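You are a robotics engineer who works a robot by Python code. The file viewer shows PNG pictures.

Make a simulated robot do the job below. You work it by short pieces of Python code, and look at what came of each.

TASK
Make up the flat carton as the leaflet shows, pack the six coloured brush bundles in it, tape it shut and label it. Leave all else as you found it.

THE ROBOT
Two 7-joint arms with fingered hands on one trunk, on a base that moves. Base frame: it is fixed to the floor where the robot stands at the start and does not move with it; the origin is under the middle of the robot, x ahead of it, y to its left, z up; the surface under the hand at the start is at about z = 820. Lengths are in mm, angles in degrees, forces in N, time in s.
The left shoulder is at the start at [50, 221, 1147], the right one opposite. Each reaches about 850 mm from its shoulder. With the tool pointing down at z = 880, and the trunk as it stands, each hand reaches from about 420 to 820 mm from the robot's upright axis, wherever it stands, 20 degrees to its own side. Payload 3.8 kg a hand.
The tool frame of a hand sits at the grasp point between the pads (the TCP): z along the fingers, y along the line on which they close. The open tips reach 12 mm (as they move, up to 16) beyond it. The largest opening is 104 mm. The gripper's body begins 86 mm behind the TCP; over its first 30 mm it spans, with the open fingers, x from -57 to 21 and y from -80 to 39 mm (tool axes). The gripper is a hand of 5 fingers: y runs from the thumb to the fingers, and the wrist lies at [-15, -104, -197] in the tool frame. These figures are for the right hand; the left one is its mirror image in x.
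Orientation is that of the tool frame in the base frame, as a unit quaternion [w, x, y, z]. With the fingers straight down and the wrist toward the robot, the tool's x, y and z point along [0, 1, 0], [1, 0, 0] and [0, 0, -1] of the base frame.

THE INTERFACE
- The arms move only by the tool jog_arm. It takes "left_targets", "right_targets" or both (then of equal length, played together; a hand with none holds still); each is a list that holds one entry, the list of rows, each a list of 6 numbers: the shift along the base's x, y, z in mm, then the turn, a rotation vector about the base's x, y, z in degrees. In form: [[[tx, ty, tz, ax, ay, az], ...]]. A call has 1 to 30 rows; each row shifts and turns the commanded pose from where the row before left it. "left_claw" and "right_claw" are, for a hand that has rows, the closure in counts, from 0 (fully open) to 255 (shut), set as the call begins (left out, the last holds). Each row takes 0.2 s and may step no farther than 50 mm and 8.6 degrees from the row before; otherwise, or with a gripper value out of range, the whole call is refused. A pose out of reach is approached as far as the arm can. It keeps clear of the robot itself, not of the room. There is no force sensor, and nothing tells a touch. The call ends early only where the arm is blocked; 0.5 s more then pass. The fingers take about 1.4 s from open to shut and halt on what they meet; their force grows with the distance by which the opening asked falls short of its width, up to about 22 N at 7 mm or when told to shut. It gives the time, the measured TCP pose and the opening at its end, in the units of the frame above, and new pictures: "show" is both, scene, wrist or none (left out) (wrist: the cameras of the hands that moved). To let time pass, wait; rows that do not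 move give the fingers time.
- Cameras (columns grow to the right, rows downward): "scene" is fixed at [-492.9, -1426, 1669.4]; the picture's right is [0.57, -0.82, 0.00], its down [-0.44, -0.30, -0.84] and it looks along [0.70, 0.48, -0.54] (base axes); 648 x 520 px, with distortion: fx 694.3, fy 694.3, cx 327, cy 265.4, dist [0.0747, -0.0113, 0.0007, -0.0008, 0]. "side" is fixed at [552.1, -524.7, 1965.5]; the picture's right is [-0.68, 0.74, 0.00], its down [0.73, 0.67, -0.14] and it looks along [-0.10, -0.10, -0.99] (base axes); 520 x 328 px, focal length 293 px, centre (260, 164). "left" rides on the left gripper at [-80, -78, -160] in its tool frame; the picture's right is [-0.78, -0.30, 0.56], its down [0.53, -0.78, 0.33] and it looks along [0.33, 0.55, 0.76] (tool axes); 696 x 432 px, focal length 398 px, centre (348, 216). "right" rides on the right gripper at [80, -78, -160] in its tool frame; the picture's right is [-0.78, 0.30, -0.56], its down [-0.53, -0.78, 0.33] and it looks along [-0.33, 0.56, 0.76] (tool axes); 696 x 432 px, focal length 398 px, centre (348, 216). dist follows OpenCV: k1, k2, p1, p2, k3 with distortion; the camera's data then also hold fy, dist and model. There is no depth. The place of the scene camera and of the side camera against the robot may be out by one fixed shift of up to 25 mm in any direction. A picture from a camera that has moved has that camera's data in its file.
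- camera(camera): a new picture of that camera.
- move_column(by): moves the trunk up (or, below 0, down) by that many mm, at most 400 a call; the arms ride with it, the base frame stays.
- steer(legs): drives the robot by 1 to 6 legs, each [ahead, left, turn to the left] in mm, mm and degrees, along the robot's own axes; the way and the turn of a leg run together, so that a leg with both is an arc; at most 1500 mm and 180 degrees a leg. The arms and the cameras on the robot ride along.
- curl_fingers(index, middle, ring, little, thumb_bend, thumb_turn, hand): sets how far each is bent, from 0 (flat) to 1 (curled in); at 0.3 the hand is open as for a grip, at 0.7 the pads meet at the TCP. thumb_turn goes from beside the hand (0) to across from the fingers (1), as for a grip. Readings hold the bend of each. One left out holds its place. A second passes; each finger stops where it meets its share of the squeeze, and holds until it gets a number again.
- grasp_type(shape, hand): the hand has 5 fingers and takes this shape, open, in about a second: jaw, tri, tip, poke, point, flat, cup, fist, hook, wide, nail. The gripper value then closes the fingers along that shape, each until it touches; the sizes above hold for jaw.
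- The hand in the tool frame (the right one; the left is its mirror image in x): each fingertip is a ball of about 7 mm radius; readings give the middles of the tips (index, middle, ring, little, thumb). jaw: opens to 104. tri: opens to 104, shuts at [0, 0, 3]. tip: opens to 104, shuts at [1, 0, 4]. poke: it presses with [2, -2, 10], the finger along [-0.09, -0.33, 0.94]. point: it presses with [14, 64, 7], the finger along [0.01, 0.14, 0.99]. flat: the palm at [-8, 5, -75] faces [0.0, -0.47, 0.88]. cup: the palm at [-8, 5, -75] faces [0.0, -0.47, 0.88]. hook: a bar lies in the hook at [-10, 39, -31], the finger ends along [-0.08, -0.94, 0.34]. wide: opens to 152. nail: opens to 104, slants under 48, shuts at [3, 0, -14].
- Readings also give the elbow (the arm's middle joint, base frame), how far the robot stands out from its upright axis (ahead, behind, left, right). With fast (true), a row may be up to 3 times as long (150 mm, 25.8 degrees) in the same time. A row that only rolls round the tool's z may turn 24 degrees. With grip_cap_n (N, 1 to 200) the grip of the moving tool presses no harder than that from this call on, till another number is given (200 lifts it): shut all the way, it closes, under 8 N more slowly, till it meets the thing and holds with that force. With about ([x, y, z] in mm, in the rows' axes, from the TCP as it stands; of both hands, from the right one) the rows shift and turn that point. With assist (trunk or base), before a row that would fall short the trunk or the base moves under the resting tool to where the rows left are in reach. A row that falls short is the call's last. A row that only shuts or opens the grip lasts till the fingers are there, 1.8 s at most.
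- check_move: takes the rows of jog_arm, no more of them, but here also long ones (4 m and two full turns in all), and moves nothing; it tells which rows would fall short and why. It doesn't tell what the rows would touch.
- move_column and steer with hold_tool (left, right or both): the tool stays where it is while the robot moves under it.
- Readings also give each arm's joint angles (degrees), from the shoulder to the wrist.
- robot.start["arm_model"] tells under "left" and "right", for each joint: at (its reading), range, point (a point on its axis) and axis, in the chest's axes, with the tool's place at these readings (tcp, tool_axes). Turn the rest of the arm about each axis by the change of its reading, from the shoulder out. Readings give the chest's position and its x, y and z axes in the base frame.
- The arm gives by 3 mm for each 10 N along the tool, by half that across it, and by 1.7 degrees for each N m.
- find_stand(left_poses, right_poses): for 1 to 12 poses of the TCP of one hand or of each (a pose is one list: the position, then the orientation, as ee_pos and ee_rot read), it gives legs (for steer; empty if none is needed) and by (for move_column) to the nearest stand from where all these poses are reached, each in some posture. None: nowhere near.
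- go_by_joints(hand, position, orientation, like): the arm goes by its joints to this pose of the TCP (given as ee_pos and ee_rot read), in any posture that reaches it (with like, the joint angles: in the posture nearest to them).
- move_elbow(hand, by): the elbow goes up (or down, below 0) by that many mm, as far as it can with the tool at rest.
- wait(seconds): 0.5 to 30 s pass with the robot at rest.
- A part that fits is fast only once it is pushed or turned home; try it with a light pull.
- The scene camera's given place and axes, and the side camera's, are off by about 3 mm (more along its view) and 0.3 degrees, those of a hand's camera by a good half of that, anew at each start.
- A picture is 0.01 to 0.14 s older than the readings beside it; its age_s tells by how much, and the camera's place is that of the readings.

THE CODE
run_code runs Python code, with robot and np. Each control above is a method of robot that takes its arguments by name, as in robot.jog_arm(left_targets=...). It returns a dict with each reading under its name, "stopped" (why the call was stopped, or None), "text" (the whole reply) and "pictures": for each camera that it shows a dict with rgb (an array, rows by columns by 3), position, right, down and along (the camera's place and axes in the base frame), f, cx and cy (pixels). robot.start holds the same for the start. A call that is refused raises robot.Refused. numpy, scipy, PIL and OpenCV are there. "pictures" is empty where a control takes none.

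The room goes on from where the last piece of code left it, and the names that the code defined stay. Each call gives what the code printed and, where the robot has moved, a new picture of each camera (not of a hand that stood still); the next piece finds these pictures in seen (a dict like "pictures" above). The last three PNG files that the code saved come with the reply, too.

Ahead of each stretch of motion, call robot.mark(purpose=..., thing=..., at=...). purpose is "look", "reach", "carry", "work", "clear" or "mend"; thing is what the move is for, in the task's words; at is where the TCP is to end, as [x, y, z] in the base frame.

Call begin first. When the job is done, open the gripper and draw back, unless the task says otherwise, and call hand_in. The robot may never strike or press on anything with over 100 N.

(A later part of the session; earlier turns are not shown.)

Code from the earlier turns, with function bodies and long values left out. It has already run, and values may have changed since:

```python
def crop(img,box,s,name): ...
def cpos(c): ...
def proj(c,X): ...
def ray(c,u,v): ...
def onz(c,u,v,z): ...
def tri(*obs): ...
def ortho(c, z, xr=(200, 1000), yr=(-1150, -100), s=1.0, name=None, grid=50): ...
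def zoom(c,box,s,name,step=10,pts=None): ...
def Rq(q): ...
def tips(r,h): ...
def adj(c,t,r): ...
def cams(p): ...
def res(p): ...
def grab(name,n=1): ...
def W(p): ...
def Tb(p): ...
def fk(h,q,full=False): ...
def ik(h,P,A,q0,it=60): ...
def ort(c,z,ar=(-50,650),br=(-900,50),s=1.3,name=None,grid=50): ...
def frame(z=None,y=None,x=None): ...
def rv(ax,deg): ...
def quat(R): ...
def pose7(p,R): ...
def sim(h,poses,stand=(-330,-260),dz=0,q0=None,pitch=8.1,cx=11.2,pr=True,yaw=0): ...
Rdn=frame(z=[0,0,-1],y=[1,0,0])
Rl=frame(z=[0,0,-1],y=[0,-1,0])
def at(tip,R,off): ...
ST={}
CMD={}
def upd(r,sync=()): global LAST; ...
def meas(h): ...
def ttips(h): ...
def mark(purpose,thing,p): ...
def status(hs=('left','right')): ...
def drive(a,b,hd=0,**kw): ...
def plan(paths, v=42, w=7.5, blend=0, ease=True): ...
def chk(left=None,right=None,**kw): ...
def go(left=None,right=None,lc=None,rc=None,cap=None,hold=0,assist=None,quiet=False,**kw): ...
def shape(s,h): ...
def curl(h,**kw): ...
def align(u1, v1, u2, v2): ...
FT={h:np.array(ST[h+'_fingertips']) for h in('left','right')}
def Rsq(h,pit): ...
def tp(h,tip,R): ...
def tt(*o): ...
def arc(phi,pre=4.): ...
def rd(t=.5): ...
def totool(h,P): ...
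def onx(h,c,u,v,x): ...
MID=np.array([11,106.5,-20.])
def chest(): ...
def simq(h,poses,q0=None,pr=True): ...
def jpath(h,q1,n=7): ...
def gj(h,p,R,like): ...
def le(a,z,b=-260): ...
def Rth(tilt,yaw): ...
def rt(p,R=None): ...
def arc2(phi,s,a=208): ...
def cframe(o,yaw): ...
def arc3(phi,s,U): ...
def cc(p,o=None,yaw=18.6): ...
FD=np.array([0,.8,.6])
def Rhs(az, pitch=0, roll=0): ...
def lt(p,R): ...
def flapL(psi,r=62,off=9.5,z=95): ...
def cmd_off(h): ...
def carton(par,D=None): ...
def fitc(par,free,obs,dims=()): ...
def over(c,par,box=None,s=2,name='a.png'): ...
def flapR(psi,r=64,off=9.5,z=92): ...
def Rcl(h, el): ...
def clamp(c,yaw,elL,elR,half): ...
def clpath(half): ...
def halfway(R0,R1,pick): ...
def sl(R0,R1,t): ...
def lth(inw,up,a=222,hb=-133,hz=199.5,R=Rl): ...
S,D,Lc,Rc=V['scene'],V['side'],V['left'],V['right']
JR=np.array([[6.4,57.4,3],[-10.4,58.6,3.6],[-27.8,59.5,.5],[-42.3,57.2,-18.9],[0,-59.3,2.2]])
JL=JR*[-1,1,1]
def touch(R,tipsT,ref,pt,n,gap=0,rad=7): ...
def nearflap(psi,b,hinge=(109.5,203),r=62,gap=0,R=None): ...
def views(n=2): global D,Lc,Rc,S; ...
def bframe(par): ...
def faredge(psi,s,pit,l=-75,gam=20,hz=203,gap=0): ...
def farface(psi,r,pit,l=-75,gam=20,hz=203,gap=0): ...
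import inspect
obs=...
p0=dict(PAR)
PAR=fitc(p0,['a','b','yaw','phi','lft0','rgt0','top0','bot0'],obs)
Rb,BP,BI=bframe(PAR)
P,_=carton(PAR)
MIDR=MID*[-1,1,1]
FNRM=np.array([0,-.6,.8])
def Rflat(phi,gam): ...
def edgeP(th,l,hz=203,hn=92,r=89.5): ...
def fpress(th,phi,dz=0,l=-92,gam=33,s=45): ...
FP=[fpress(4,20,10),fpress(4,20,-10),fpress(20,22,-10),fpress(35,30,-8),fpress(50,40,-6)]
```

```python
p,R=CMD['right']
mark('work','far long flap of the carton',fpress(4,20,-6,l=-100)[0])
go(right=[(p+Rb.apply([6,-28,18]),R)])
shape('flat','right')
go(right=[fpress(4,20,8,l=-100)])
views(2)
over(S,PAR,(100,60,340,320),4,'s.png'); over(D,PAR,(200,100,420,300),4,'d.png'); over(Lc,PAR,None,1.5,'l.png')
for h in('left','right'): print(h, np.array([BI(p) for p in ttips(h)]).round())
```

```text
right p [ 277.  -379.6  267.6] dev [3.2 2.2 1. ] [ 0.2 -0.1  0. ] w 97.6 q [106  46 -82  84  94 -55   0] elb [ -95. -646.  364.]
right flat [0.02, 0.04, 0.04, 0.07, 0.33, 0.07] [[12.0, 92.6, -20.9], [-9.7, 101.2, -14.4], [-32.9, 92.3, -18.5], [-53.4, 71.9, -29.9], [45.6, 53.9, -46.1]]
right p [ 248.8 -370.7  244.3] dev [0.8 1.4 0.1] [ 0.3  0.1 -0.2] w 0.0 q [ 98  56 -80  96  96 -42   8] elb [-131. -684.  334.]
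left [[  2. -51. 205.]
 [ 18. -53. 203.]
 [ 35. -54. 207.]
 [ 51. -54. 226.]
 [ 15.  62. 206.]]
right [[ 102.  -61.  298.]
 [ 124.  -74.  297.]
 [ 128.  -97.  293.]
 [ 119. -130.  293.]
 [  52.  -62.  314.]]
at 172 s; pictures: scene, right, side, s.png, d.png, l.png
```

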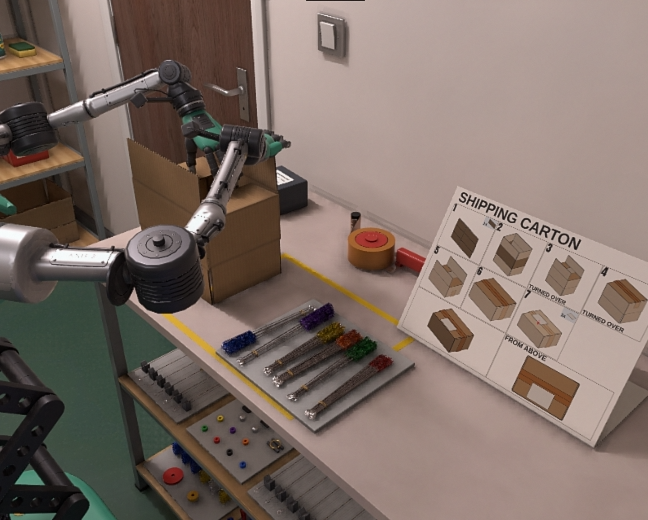

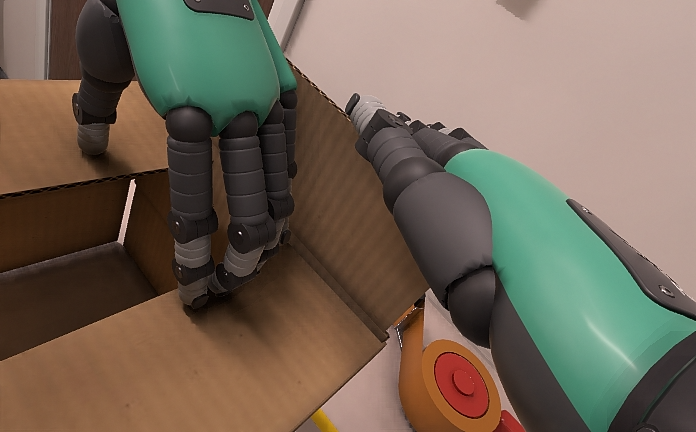

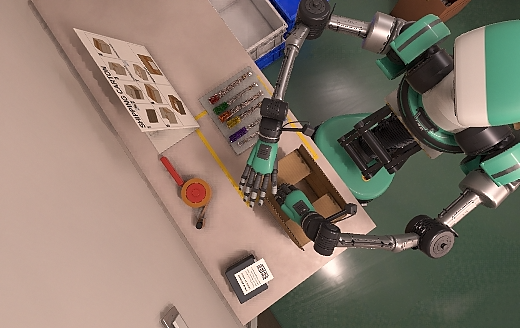

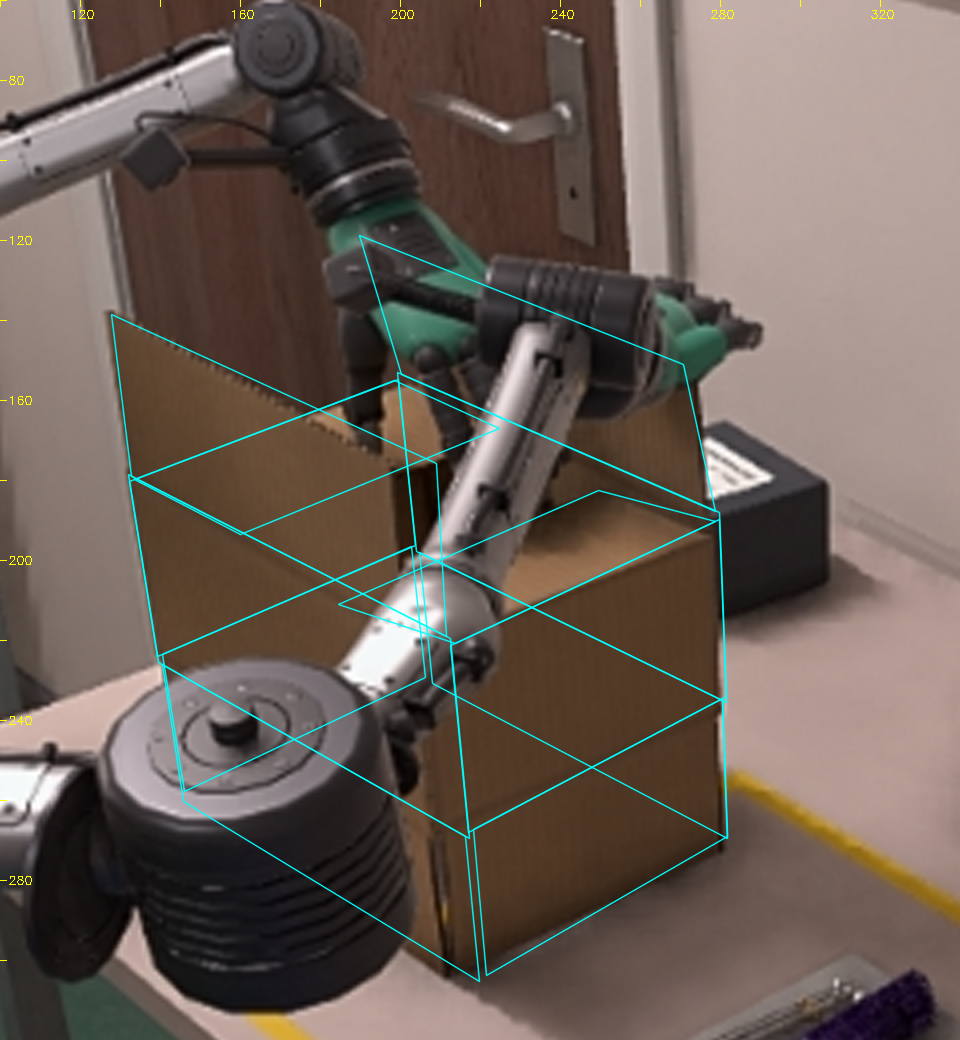

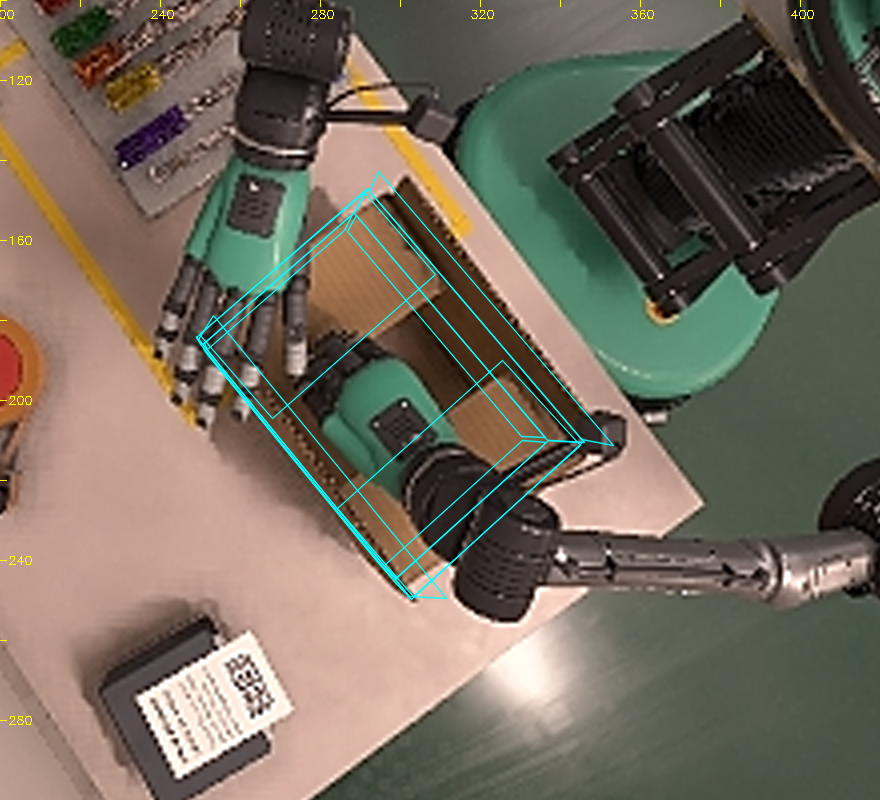

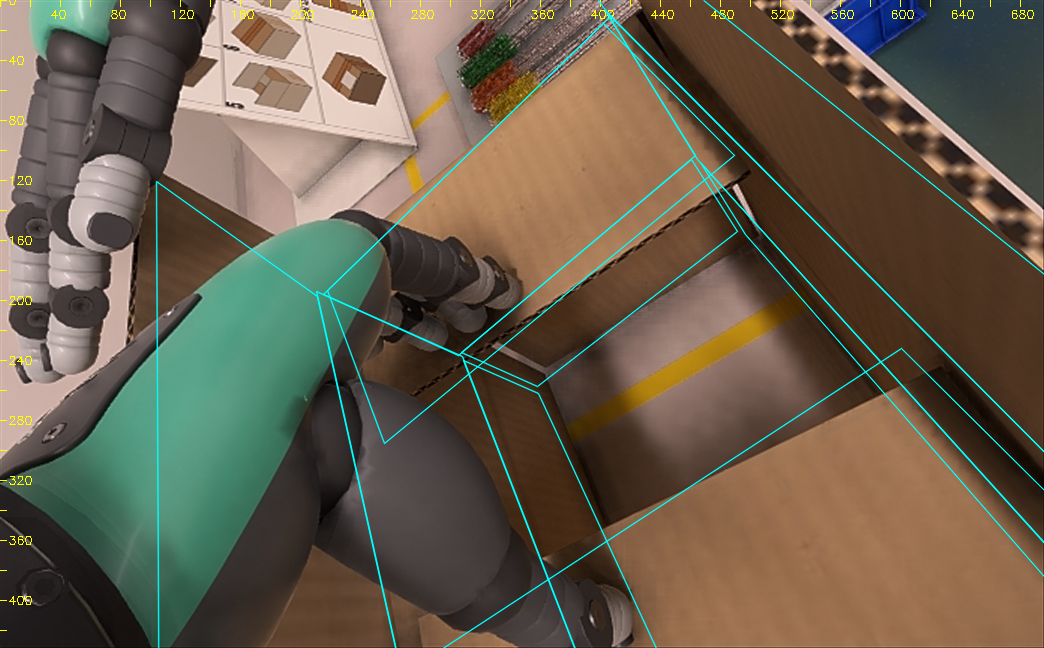

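```python
obs=[('bot0O',S,127.5,138),('bot0B',S,198,176),('bot1B',S,212,304),('rgt1R',S,280,272),('top0Rc',S,278,192),('top0T',D,303.5,249.5),('bot0B',D,302,144.5),('rgt0B',D,311,171),('lft0O',D,327,191.5),('rgt0B',Lc,499,114),('lft0O',Lc,628,245),('top0R',Lc,100,116),('top0R',Rc,428,289),('top0Rc',Rc,389,335)]
PAR=fitc(PAR,['a','b','yaw','phi','lft0','rgt0','top0','bot0'],obs)
Rb,BP,BI=bframe(PAR)
over(Rc,PAR,None,1.8,'r.png')
for h in('left','right'): print(h, np.array([BI(p) for p in ttips(h)]).round())
P,_=carton(PAR)
for k in ['top0R','top0T','top0Rc','top0Tc','bot0O','bot0B','bot0Oc','rgt0B','lft0O']: print(k,BI(P[k]).round())
```

```text
{'a': 204.4, 'b': -269.7, 'yaw': -0.0, 'phi': 88.9, 'lft0': 90.0, 'rgt0': 95.4, 'top0': 5.0, 'bot0': -0.2} {} res [3.0, 2.0, 4.0, 4.0, 2.0, 4.0, 7.0, 1.0, 5.0, 2.0, 2.0, 7.0, 34.0, 2.0]
left [[  8. -50. 205.]
 [ 24. -51. 203.]
 [ 41. -51. 207.]
 [ 57. -49. 226.]
 [ 11.  64. 206.]]
right [[ 109.  -52.  298.]
 [ 132.  -64.  297.]
 [ 137.  -86.  293.]
 [ 130. -120.  293.]
 [  58.  -57.  314.]]
top0R [  85. -131.  291.]
top0T [ 85. 128. 291.]
top0Rc [  92. -131.  202.]
top0Tc [ 92. 128. 202.]
bot0O [-92. 131. 292.]
bot0B [ -92. -128.  292.]
bot0Oc [-92. 131. 203.]
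rgt0B [-87. -42. 190.]
lft0O [-91.  45. 199.]
at 172 s; pictures: r.png
```

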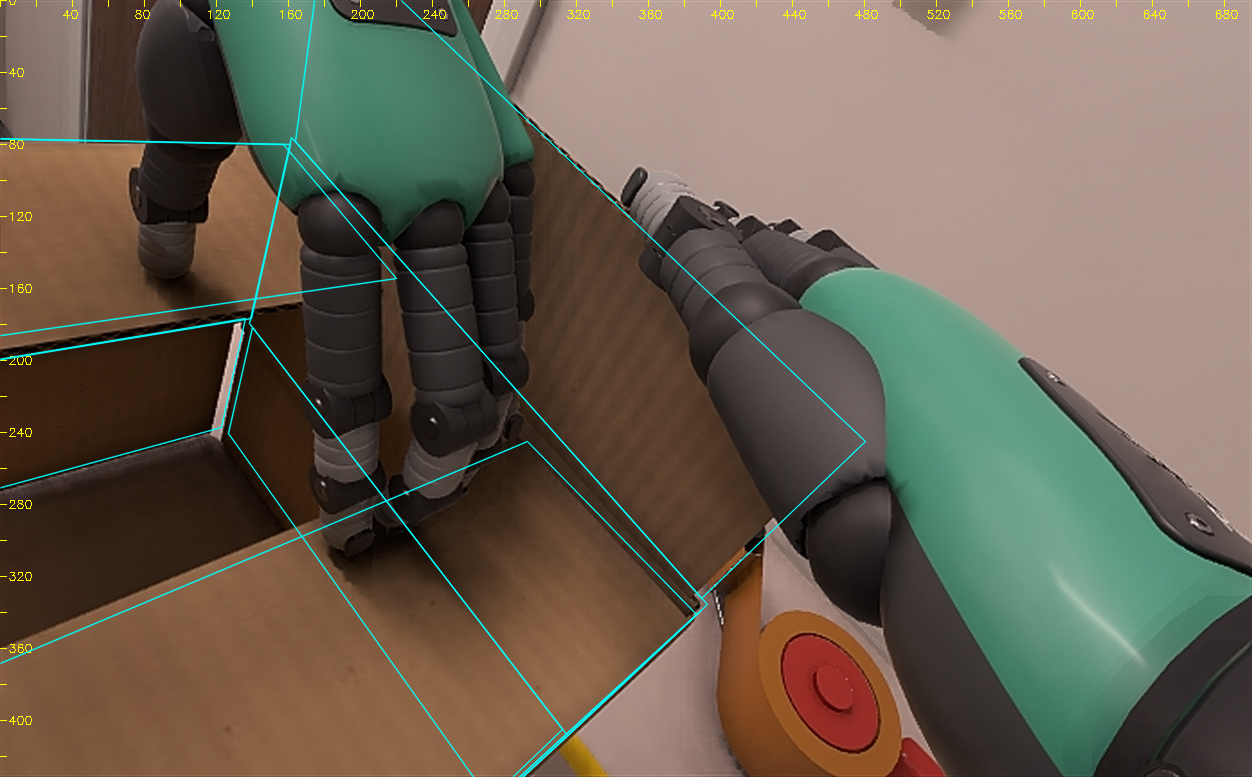

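```python
go(right=[fpress(5,20,-11,l=-94)],v=20)
print(ST['right_bend'],np.array([BI(p) for p in ttips('right')]).round())
p,R=CMD['left']
go(left=[(BP(-36,5,205.5),Rl)],v=25)
views(2)
over(S,PAR,(100,60,340,320),4,'s.png'); over(Rc,PAR,None,1.5,'r.png'); over(Lc,PAR,None,1.5,'l.png')
status()
```

```text
right p [ 238.1 -367.9  231.3] dev [1.5 1.9 6.2] [ 0.8 -0.9 -0.1] w 0.0 q [ 98  59 -82 103  85 -39  21] elb [-142. -693.  332.]
[0.0, 0.0, 0.0, 0.0, 0.32, 0.0] [[ 104.  -56.  294.]
 [ 123.  -68.  285.]
 [ 127.  -91.  282.]
 [ 118. -124.  281.]
 [  50.  -56.  302.]]
left p [ 170.1 -263.2  207.7] dev [1.7 1.5 2.2] [ 0.2 -0.4  0.2] w 91.4 q [ 84  19 -56  78  91 -85 -36] elb [-28.  56. 277.]
left p [ 170.1 -263.2  207.7] dev [1.7 1.5 2.2] [ 0.2 -0.4  0.2] w 91.4 q [ 84  19 -56  78  91 -85 -36] elb [-28.  56. 277.]
right p [ 238.  -367.   229.8] dev [1.4 2.8 4.7] [ 0.6 -0.7 -0.1] w 0.0 q [ 97  59 -82 103  84 -39  21] elb [-141. -692.  329.]
at 178 s; pictures: scene, right, left, side, s.png, r.png, l.png
```

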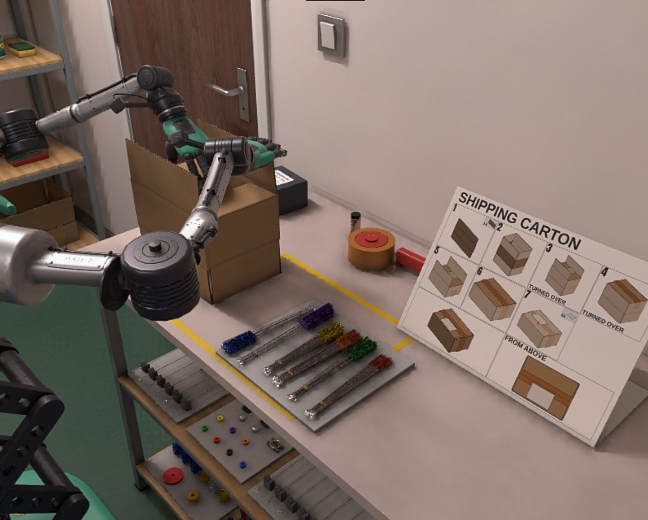

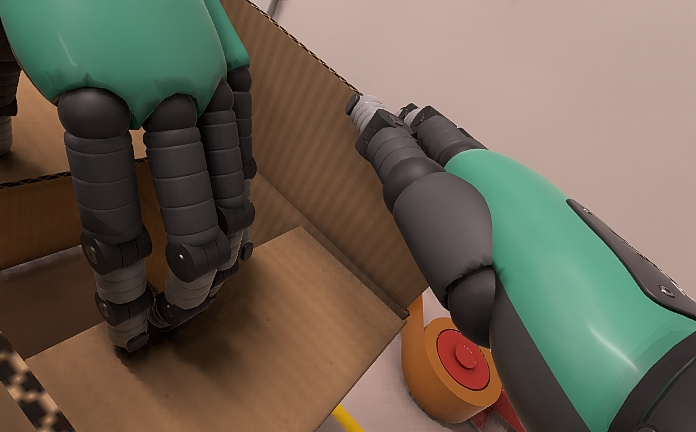

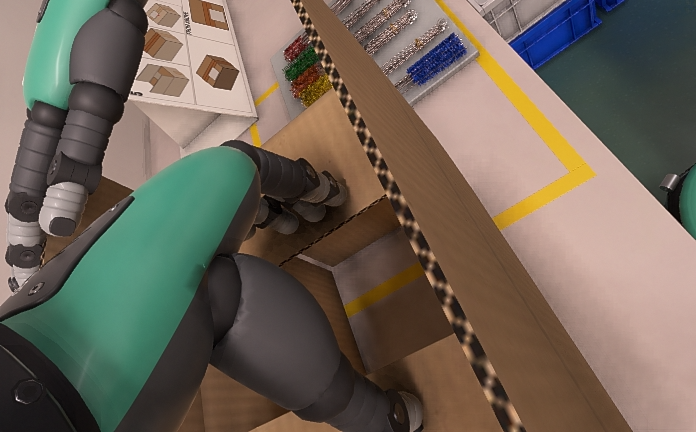

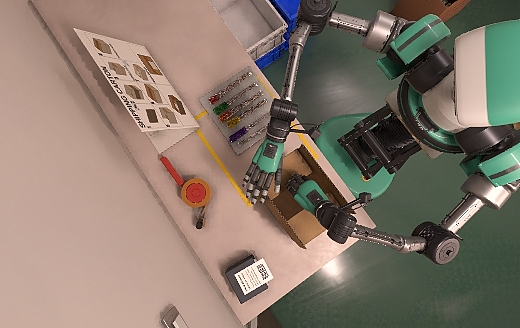

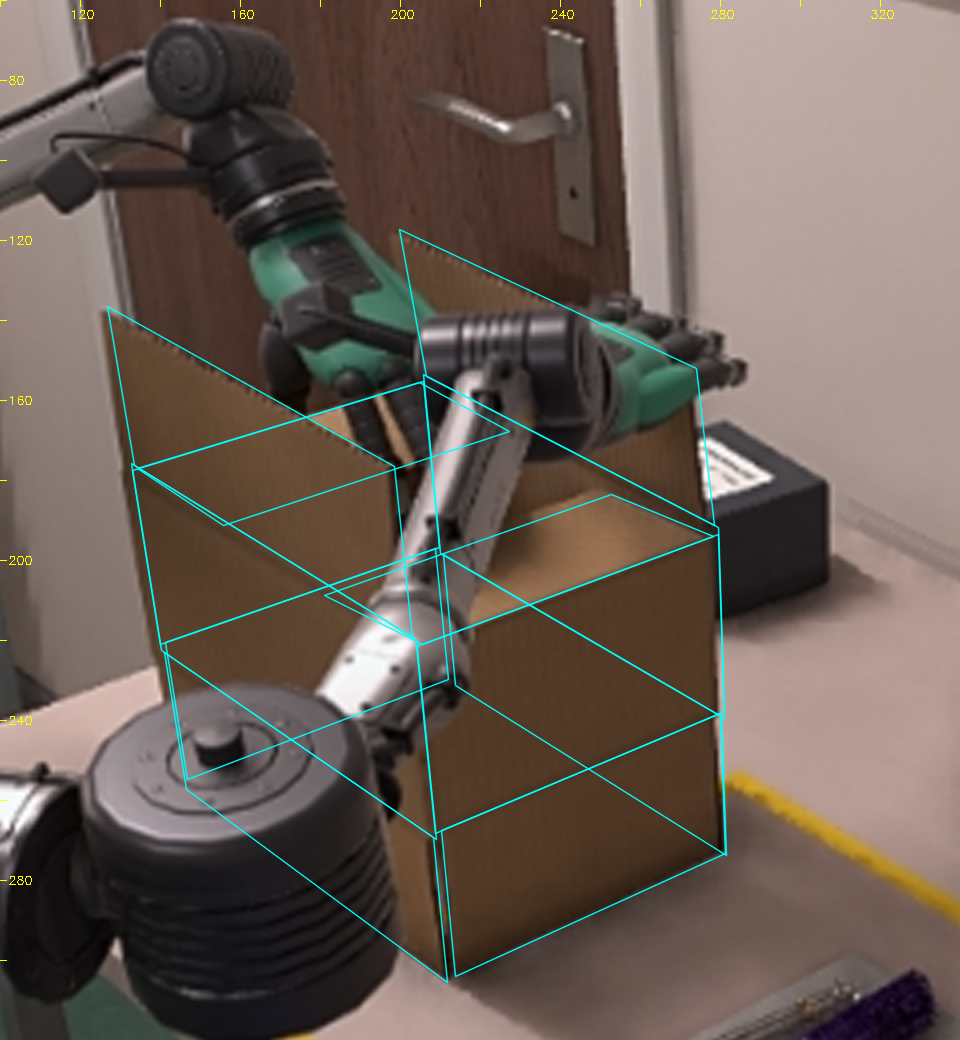

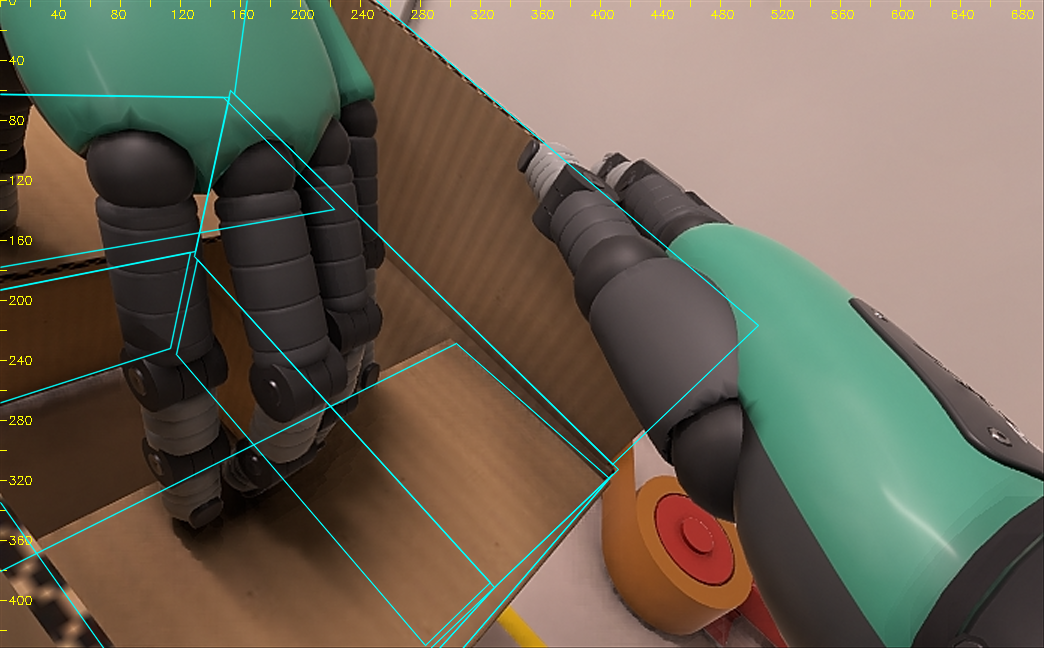

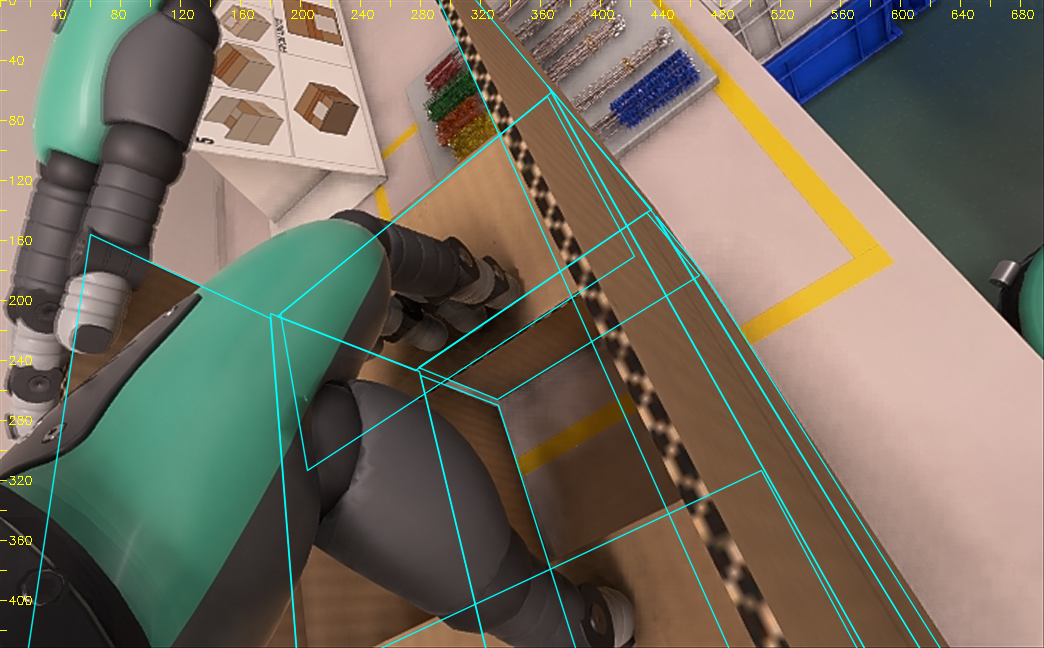

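```python
go(right=[fpress(6,20,-16,l=-94),fpress(18,21,-16,l=-95),fpress(30,25,-14,l=-96)],v=12)
views(2)
p2=dict(PAR); p2['top0']=30
over(S,p2,(100,60,340,320),4,'s.png'); over(Rc,p2,None,1.5,'r.png'); over(D,p2,(200,100,420,300),4,'d.png')
status()
```

```text
right p [ 197.1 -368.   222.4] dev [2.1 3.9 7.2] [ 0.3 -1.6 -0.1] w 96.0 q [100  64 -84 110  86 -42  25] elb [-159. -707.  333.]
left p [ 169.  -262.2  207.3] dev [0.7 2.5 1.8] [ 0.3 -0.3  0.3] w 91.8 q [ 84  19 -56  78  92 -85 -35] elb [-30.  57. 275.]
right p [ 197.1 -368.   222.4] dev [2.1 3.9 7.2] [ 0.3 -1.6 -0.1] w 96.0 q [100  64 -84 110  86 -42  25] elb [-159. -707.  333.]
at 183 s; pictures: scene, right, side, s.png, r.png, d.png
```

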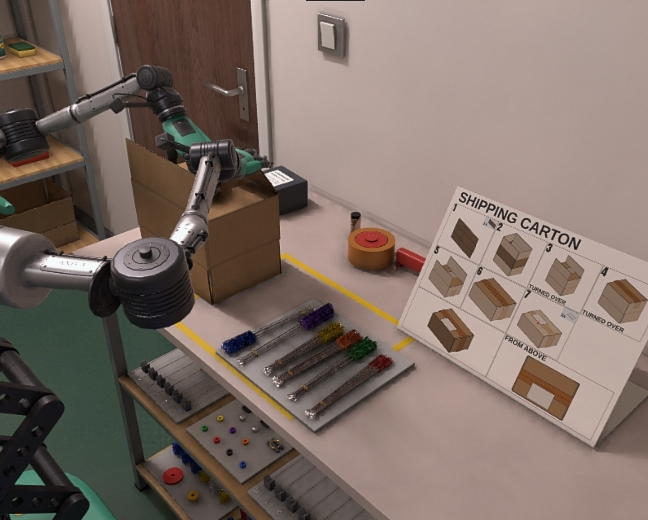

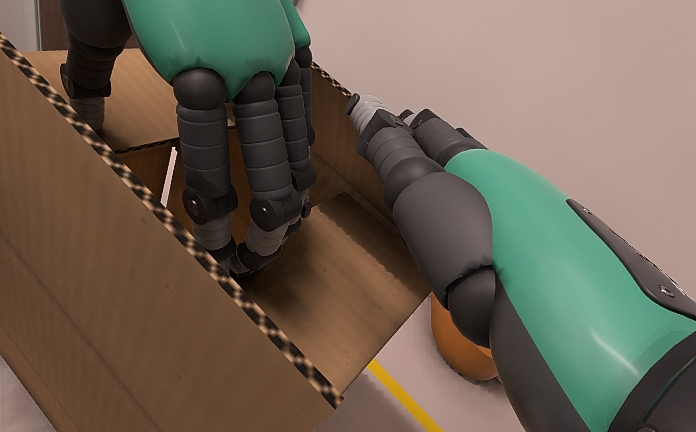

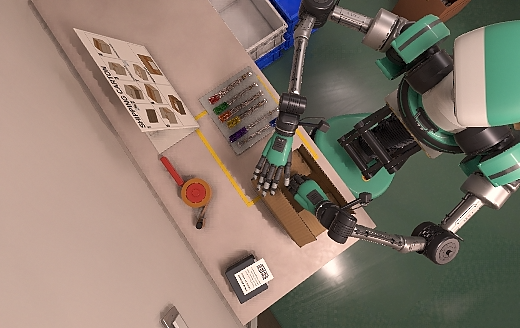

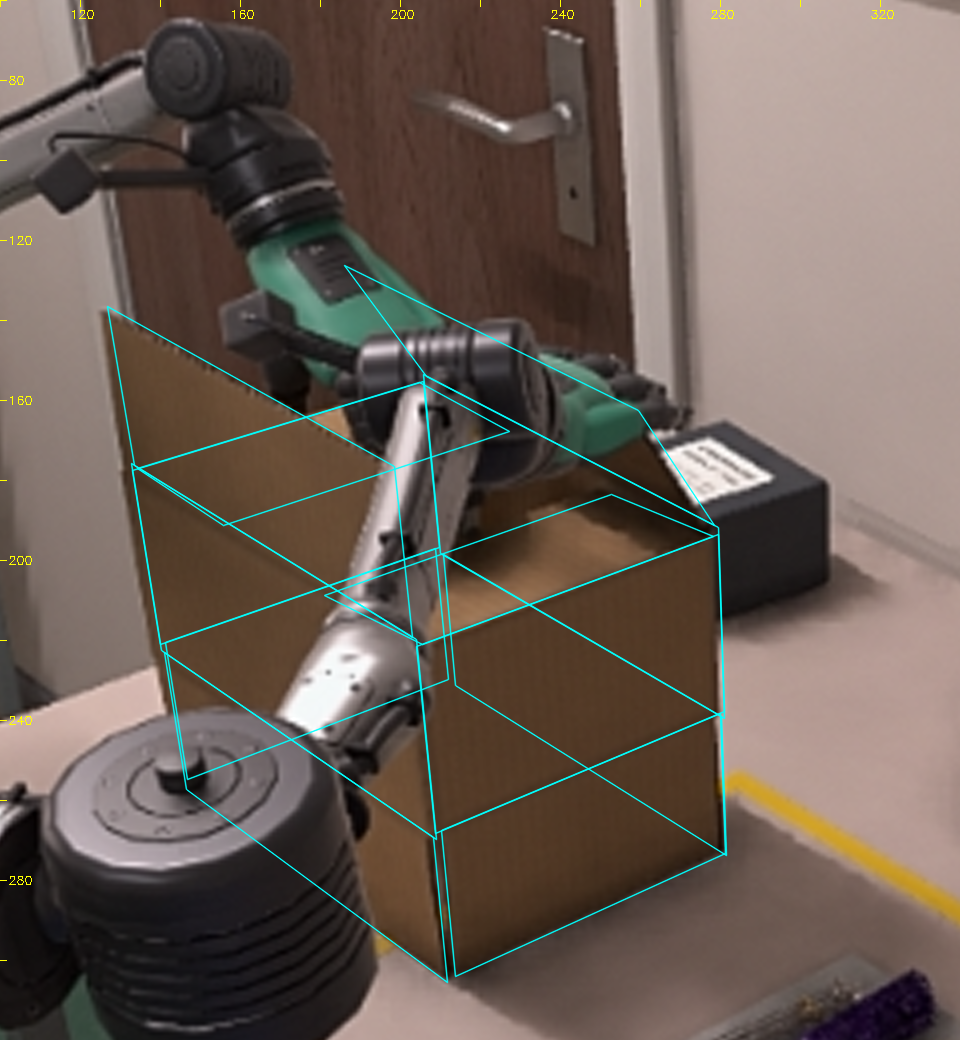

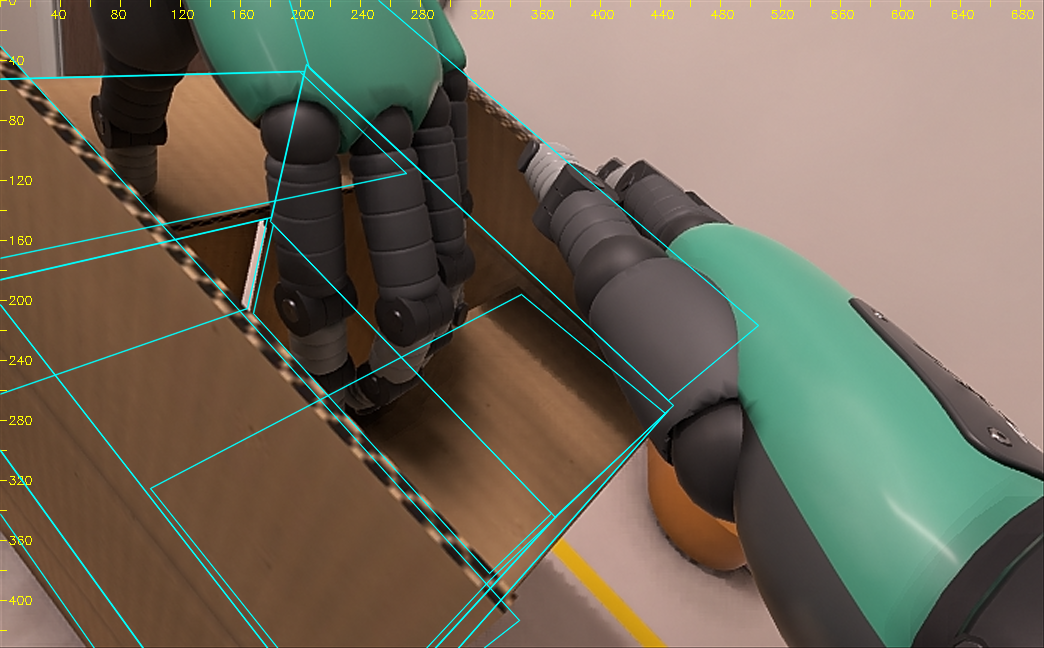

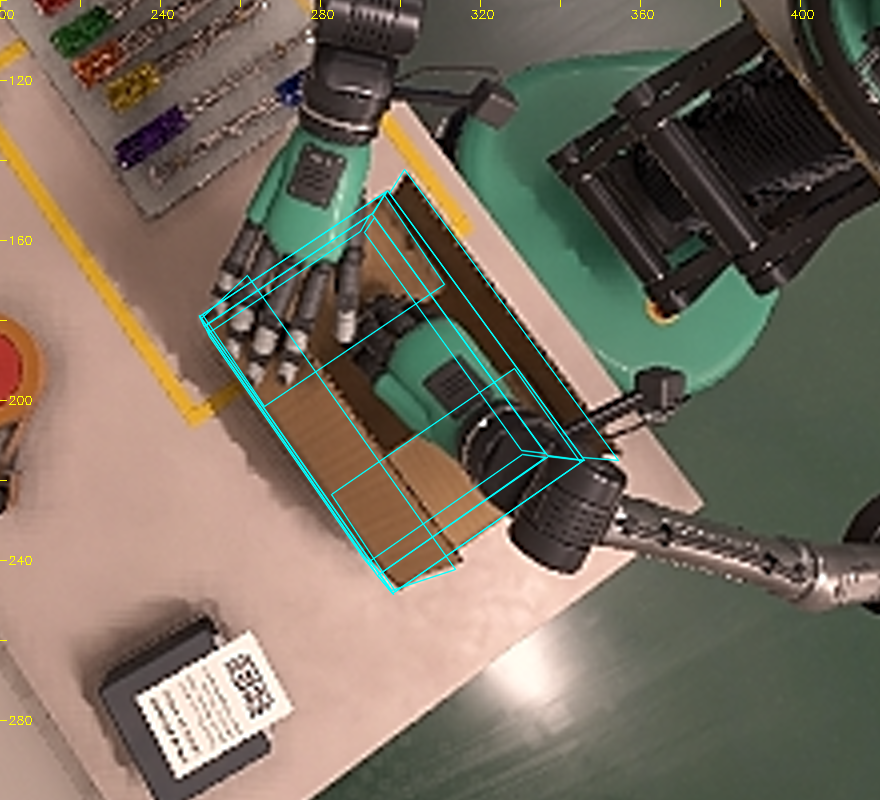

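```python
def Rfl(az,pitch,tilt=0): return Rb*rv('b',tilt)*rv('z',az)*rv('b',pitch-36.9)*Rdn
def ftip(th,r,l,az,pitch,dz=0,hz=203,hn=92):
    f=np.radians(th); pt=BP(hn-r*np.sin(f)+9*np.cos(f),l,hz+r*np.cos(f)+9*np.sin(f)+dz); R=Rfl(az,pitch)
    return (at(pt,R,MIDR),R)
def npress(th,dz=0,l=45,az=-55,tilt=-6,pitch=0,s=42,hz=203,hn=-92,r=89.5):
    f=np.radians(th); R=Rfl(az,pitch,tilt)
    return (at(BP(hn+r*np.sin(f),l,hz+r*np.cos(f)+dz),R,MID-s*FD+9.5*FNRM),R)
Rpath=[fpress(33,26,-13,l=-97),fpress(42,30,-11,l=-100,gam=38),fpress(56,34,-9,l=-112,gam=50,s=52),ftip(75,46,-90,72,35,-4),ftip(90,42,-98,87,37,-9)]
pre=npress(0,60)
Lpath=[(BP(-38,42,228),Rl),(BP(-44,70,290),Rl),(BP(-70,78,318),sl(Rl,pre[1],.3)),(pre[0]*.6+BP(-70,78,318)*.4+[0,0,12],sl(Rl,pre[1],.7)),pre]
for (p,R),(p2,R2) in zip(Rpath,Lpath): print('R tip',BI(p+R.apply(MIDR)).round(),'thumb',BI(p+R.apply(FT['right'][4])).round(),'| L',BI(p2).round(),'f',BI(p2+R2.apply(JL[0])).round(),'th',BI(p2+R2.apply(JL[4])).round())
chk(Lpath,Rpath,v=30)
RH=Rfl(-76,12); HOLD=(at(BP(2,25,205+7-8),RH,MID),RH)
simq('right',Rpath); simq('left',Lpath+[npress(0,-10),npress(35,-10),HOLD])
```

```text
R tip [ 81. -72. 257.] thumb [  9. -58. 283.] | L [-38.  42. 228.] f [-44. -15. 225.] th [-38. 101. 226.]
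R tip [ 68. -72. 249.] thumb [ -4. -65. 280.] | L [-44.  70. 290.] f [-50.  13. 287.] th [-44. 129. 288.]
R tip [ 51. -72. 233.] thumb [-18. -81. 269.] | L [-70.  78. 318.] f [-67.  21. 326.] th [-79. 135. 304.]
R tip [ 50. -90. 220.] thumb [ -16. -122.  245.] | L [-95.  70. 307.] f [-82.  19. 330.] th [-113.  118.  277.]
R tip [ 50. -98. 203.] thumb [  -6. -145.  230.] | L [-111.   64.  280.] f [-93.  21. 314.] th [-134.  102.  240.]
15 rows: every row is in reach
left fingertips at the last pose, as now bent (base frame): [[374.0, -404.0, 1135.0], [390.0, -399.0, 1136.0], [405.0, -390.0, 1141.0], [412.0, -372.0, 1155.0], [350.0, -318.0, 1063.0]]
right fingertips at the last pose, as now bent (base frame): [[462.0, -553.0, 1028.0], [486.0, -550.0, 1023.0], [506.0, -562.0, 1029.0], [522.0, -590.0, 1040.0], [424.0, -584.0, 1051.0]]
r [ 190. -373.  215.] q [ 89  64 -72 110  85 -48  23] err 0 0 elb [-160. -705.  312.] wr [  87. -495.  371.]
r [ 176. -378.  212.] q [ 81  64 -63 108  93 -52  14] err 0 0 elb [-164. -705.  296.] wr [  94. -515.  369.]
r [ 165. -391.  198.] q [ 66  60 -47 100 107 -60  -5] err 0 0 elb [-165. -698.  258.] wr [ 120. -555.  343.]
r [ 211. -457.  196.] q [ 81  48 -53  78 102 -84 -46] err 0 0 elb [-107. -658.  283.] wr [ 191. -567.  390.]
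r [ 238. -474.  183.] q [ 89  39 -61  56 106 -93 -69] err 0 0 elb [ -71. -618.  305.] wr [ 247. -578.  381.]
l [ 166. -228.  228.] q [ 90  26 -62  80 101 -83 -37] err 0 0 elb [-37.  92. 306.] wr [ 181. -123.  425.]
l [ 160. -200.  290.] q [ 98  29 -62  78 108 -88 -36] err 0 0 elb [-42. 105. 341.] wr [175. -95. 487.]
l [ 134. -192.  318.] q [ 93  42 -56  97 107 -75 -25] err 0 0 elb [-75. 162. 324.] wr [112. -51. 491.]
l [ 110. -200.  307.] q [ 82  57 -53 120  95 -49  -8] err 0 0 elb [-131.  218.  295.] wr [ 35. -31. 433.]
l [  93. -206.  280.] q [ 71  67 -55 135  66 -30  19] err 0 0 elb [-178.  245.  281.] wr [-20. -31. 363.]
l [  93. -206.  210.] q [ 61  68 -58 135  52 -22  21] err 0 0 elb [-192.  247.  259.] wr [-20. -31. 293.]
l [ 144. -206.  193.] q [ 66  62 -64 124  62 -19   9] err 0 0 elb [-165.  231.  253.] wr [ 31. -31. 277.]
l [ 174. -162.  141.] q [ 60  47 -48  96 108 -56 -48] err 0 0 elb [-128.  186.  212.] wr [146.  14. 276.]
at 185 s; pictures: scene, right, side
```

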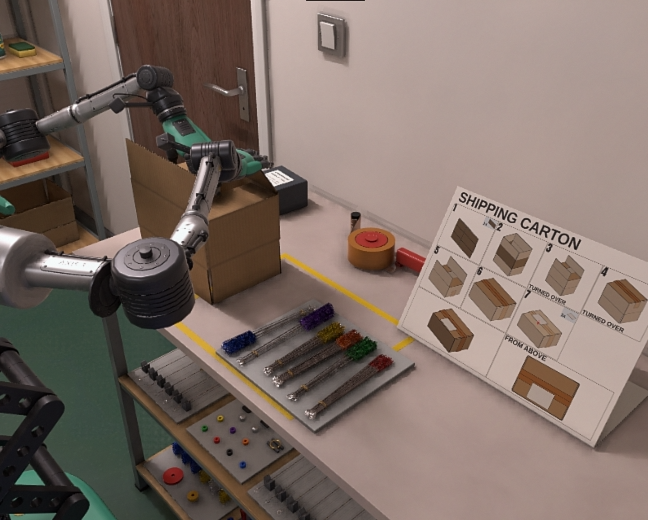

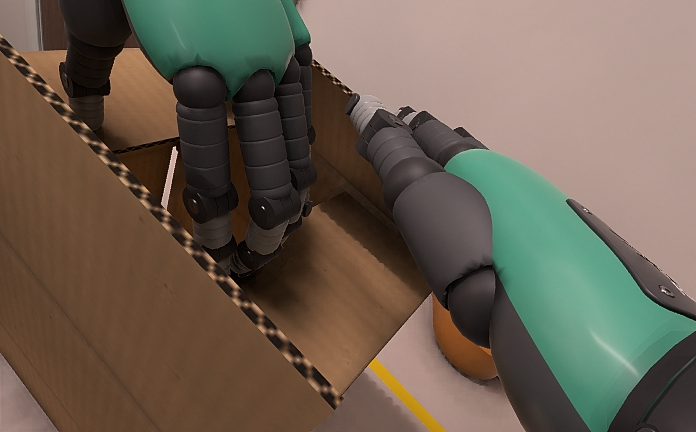

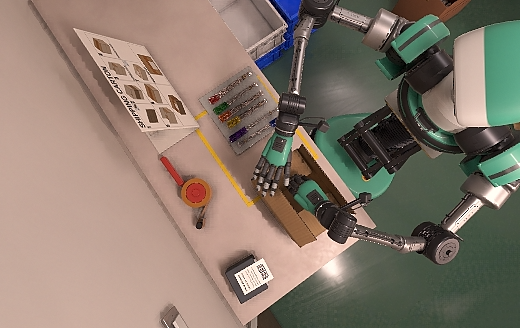

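```python
Rpath=[fpress(33,26,-13,l=-96),fpress(42,30,-11,l=-96),fpress(56,35,-9,l=-96),ftip(74,52,-72,48,40,-5),ftip(90,52,-72,65,48,-8)]
pre=npress(0,12,s=27)
Lpath=[(BP(-38,42,228),Rl),(BP(-42,66,280),Rl),(BP(-55,72,308),sl(Rl,pre[1],.12)),(BP(-68,72,322),sl(Rl,pre[1],.25)),(BP(-80,70,330),sl(Rl,pre[1],.36))]
for (p,R),(p2,R2) in zip(Rpath,Lpath): print('R tip',BI(p+R.apply(MIDR)).round(),'thumb',BI(p+R.apply(FT['right'][4])).round(),'| L',BI(p2).round(),'f',BI(p2+R2.apply(JL[0])).round(),'th',BI(p2+R2.apply(JL[4])).round())
mark('work','far long flap of the carton',Rpath[-1][0])
go(Lpath,Rpath,v=26,w=6)
curl('right',thumb_turn=.97,thumb_bend=.3)
shape('flat','left')
views(2)
p2=dict(PAR); p2['top0']=90
over(S,p2,(100,60,340,320),4,'s.png'); over(Lc,p2,None,1.5,'l.png'); over(D,p2,(200,100,420,300),4,'d.png')
status()
```

```text
R tip [ 81. -71. 257.] thumb [  9. -57. 283.] | L [-38.  42. 228.] f [-44. -15. 225.] th [-38. 101. 226.]
R tip [ 70. -71. 248.] thumb [ -1. -57. 278.] | L [-42.  66. 280.] f [-48.   9. 277.] th [-42. 125. 278.]
R tip [ 54. -71. 230.] thumb [-13. -57. 267.] | L [-55.  72. 308.] f [-58.  14. 309.] th [-59. 131. 301.]
R tip [ 44. -72. 221.] thumb [-28. -73. 250.] | L [-68.  72. 322.] f [-66.  15. 328.] th [-76. 130. 310.]
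R tip [ 40. -72. 204.] thumb [-27. -90. 240.] | L [-80.  70. 330.] f [-75.  13. 340.] th [-91. 126. 314.]
left p [ 126.2 -199.3  329.4] dev [ 1.8  0.4 -0.6] [ 0.3  0.  -0.1] w 95.0 q [ 84  36 -42 101  97 -81 -19] elb [-64. 140. 287.]
right p [ 191.4 -431.1  209.4] dev [2.8 4.2 4.5] [ 1.7 -0.7 -0.3] w 96.0 q [103  50 -82  85 106 -78 -30] elb [-105. -663.  348.]
right [0.02, 0.0, 0.0, 0.0, 0.33, 0.26] [[12.2, 94.2, -22.7], [-10.5, 107.2, -20.5], [-33.2, 96.5, -22.4], [-55.1, 76.2, -35.9], [81.1, -0.4, -29.6]]
left flat [0.03, 0.04, 0.02, 0.06, 0.33, 0.1] [[-10.4, 93.3, -20.9], [11.3, 101.3, -14.3], [32.3, 94.9, -19.9], [53.3, 71.7, -31.3], [-49.2, 52.0, -44.7]]
left p [ 126.2 -199.4  329.4] dev [ 1.8  0.3 -0.6] [0.4 0.1 0.1] w 96.1 q [ 84  36 -42 101  97 -81 -19] elb [-63. 142. 287.]
right p [ 191.3 -431.5  209.4] dev [2.7 3.7 4.5] [ 1.6 -0.8 -0.3] w 146.2 q [103  50 -82  85 106 -78 -30] elb [-105. -663.  348.]
at 193 s; pictures: scene, right, left, side, s.png, l.png, d.png
```

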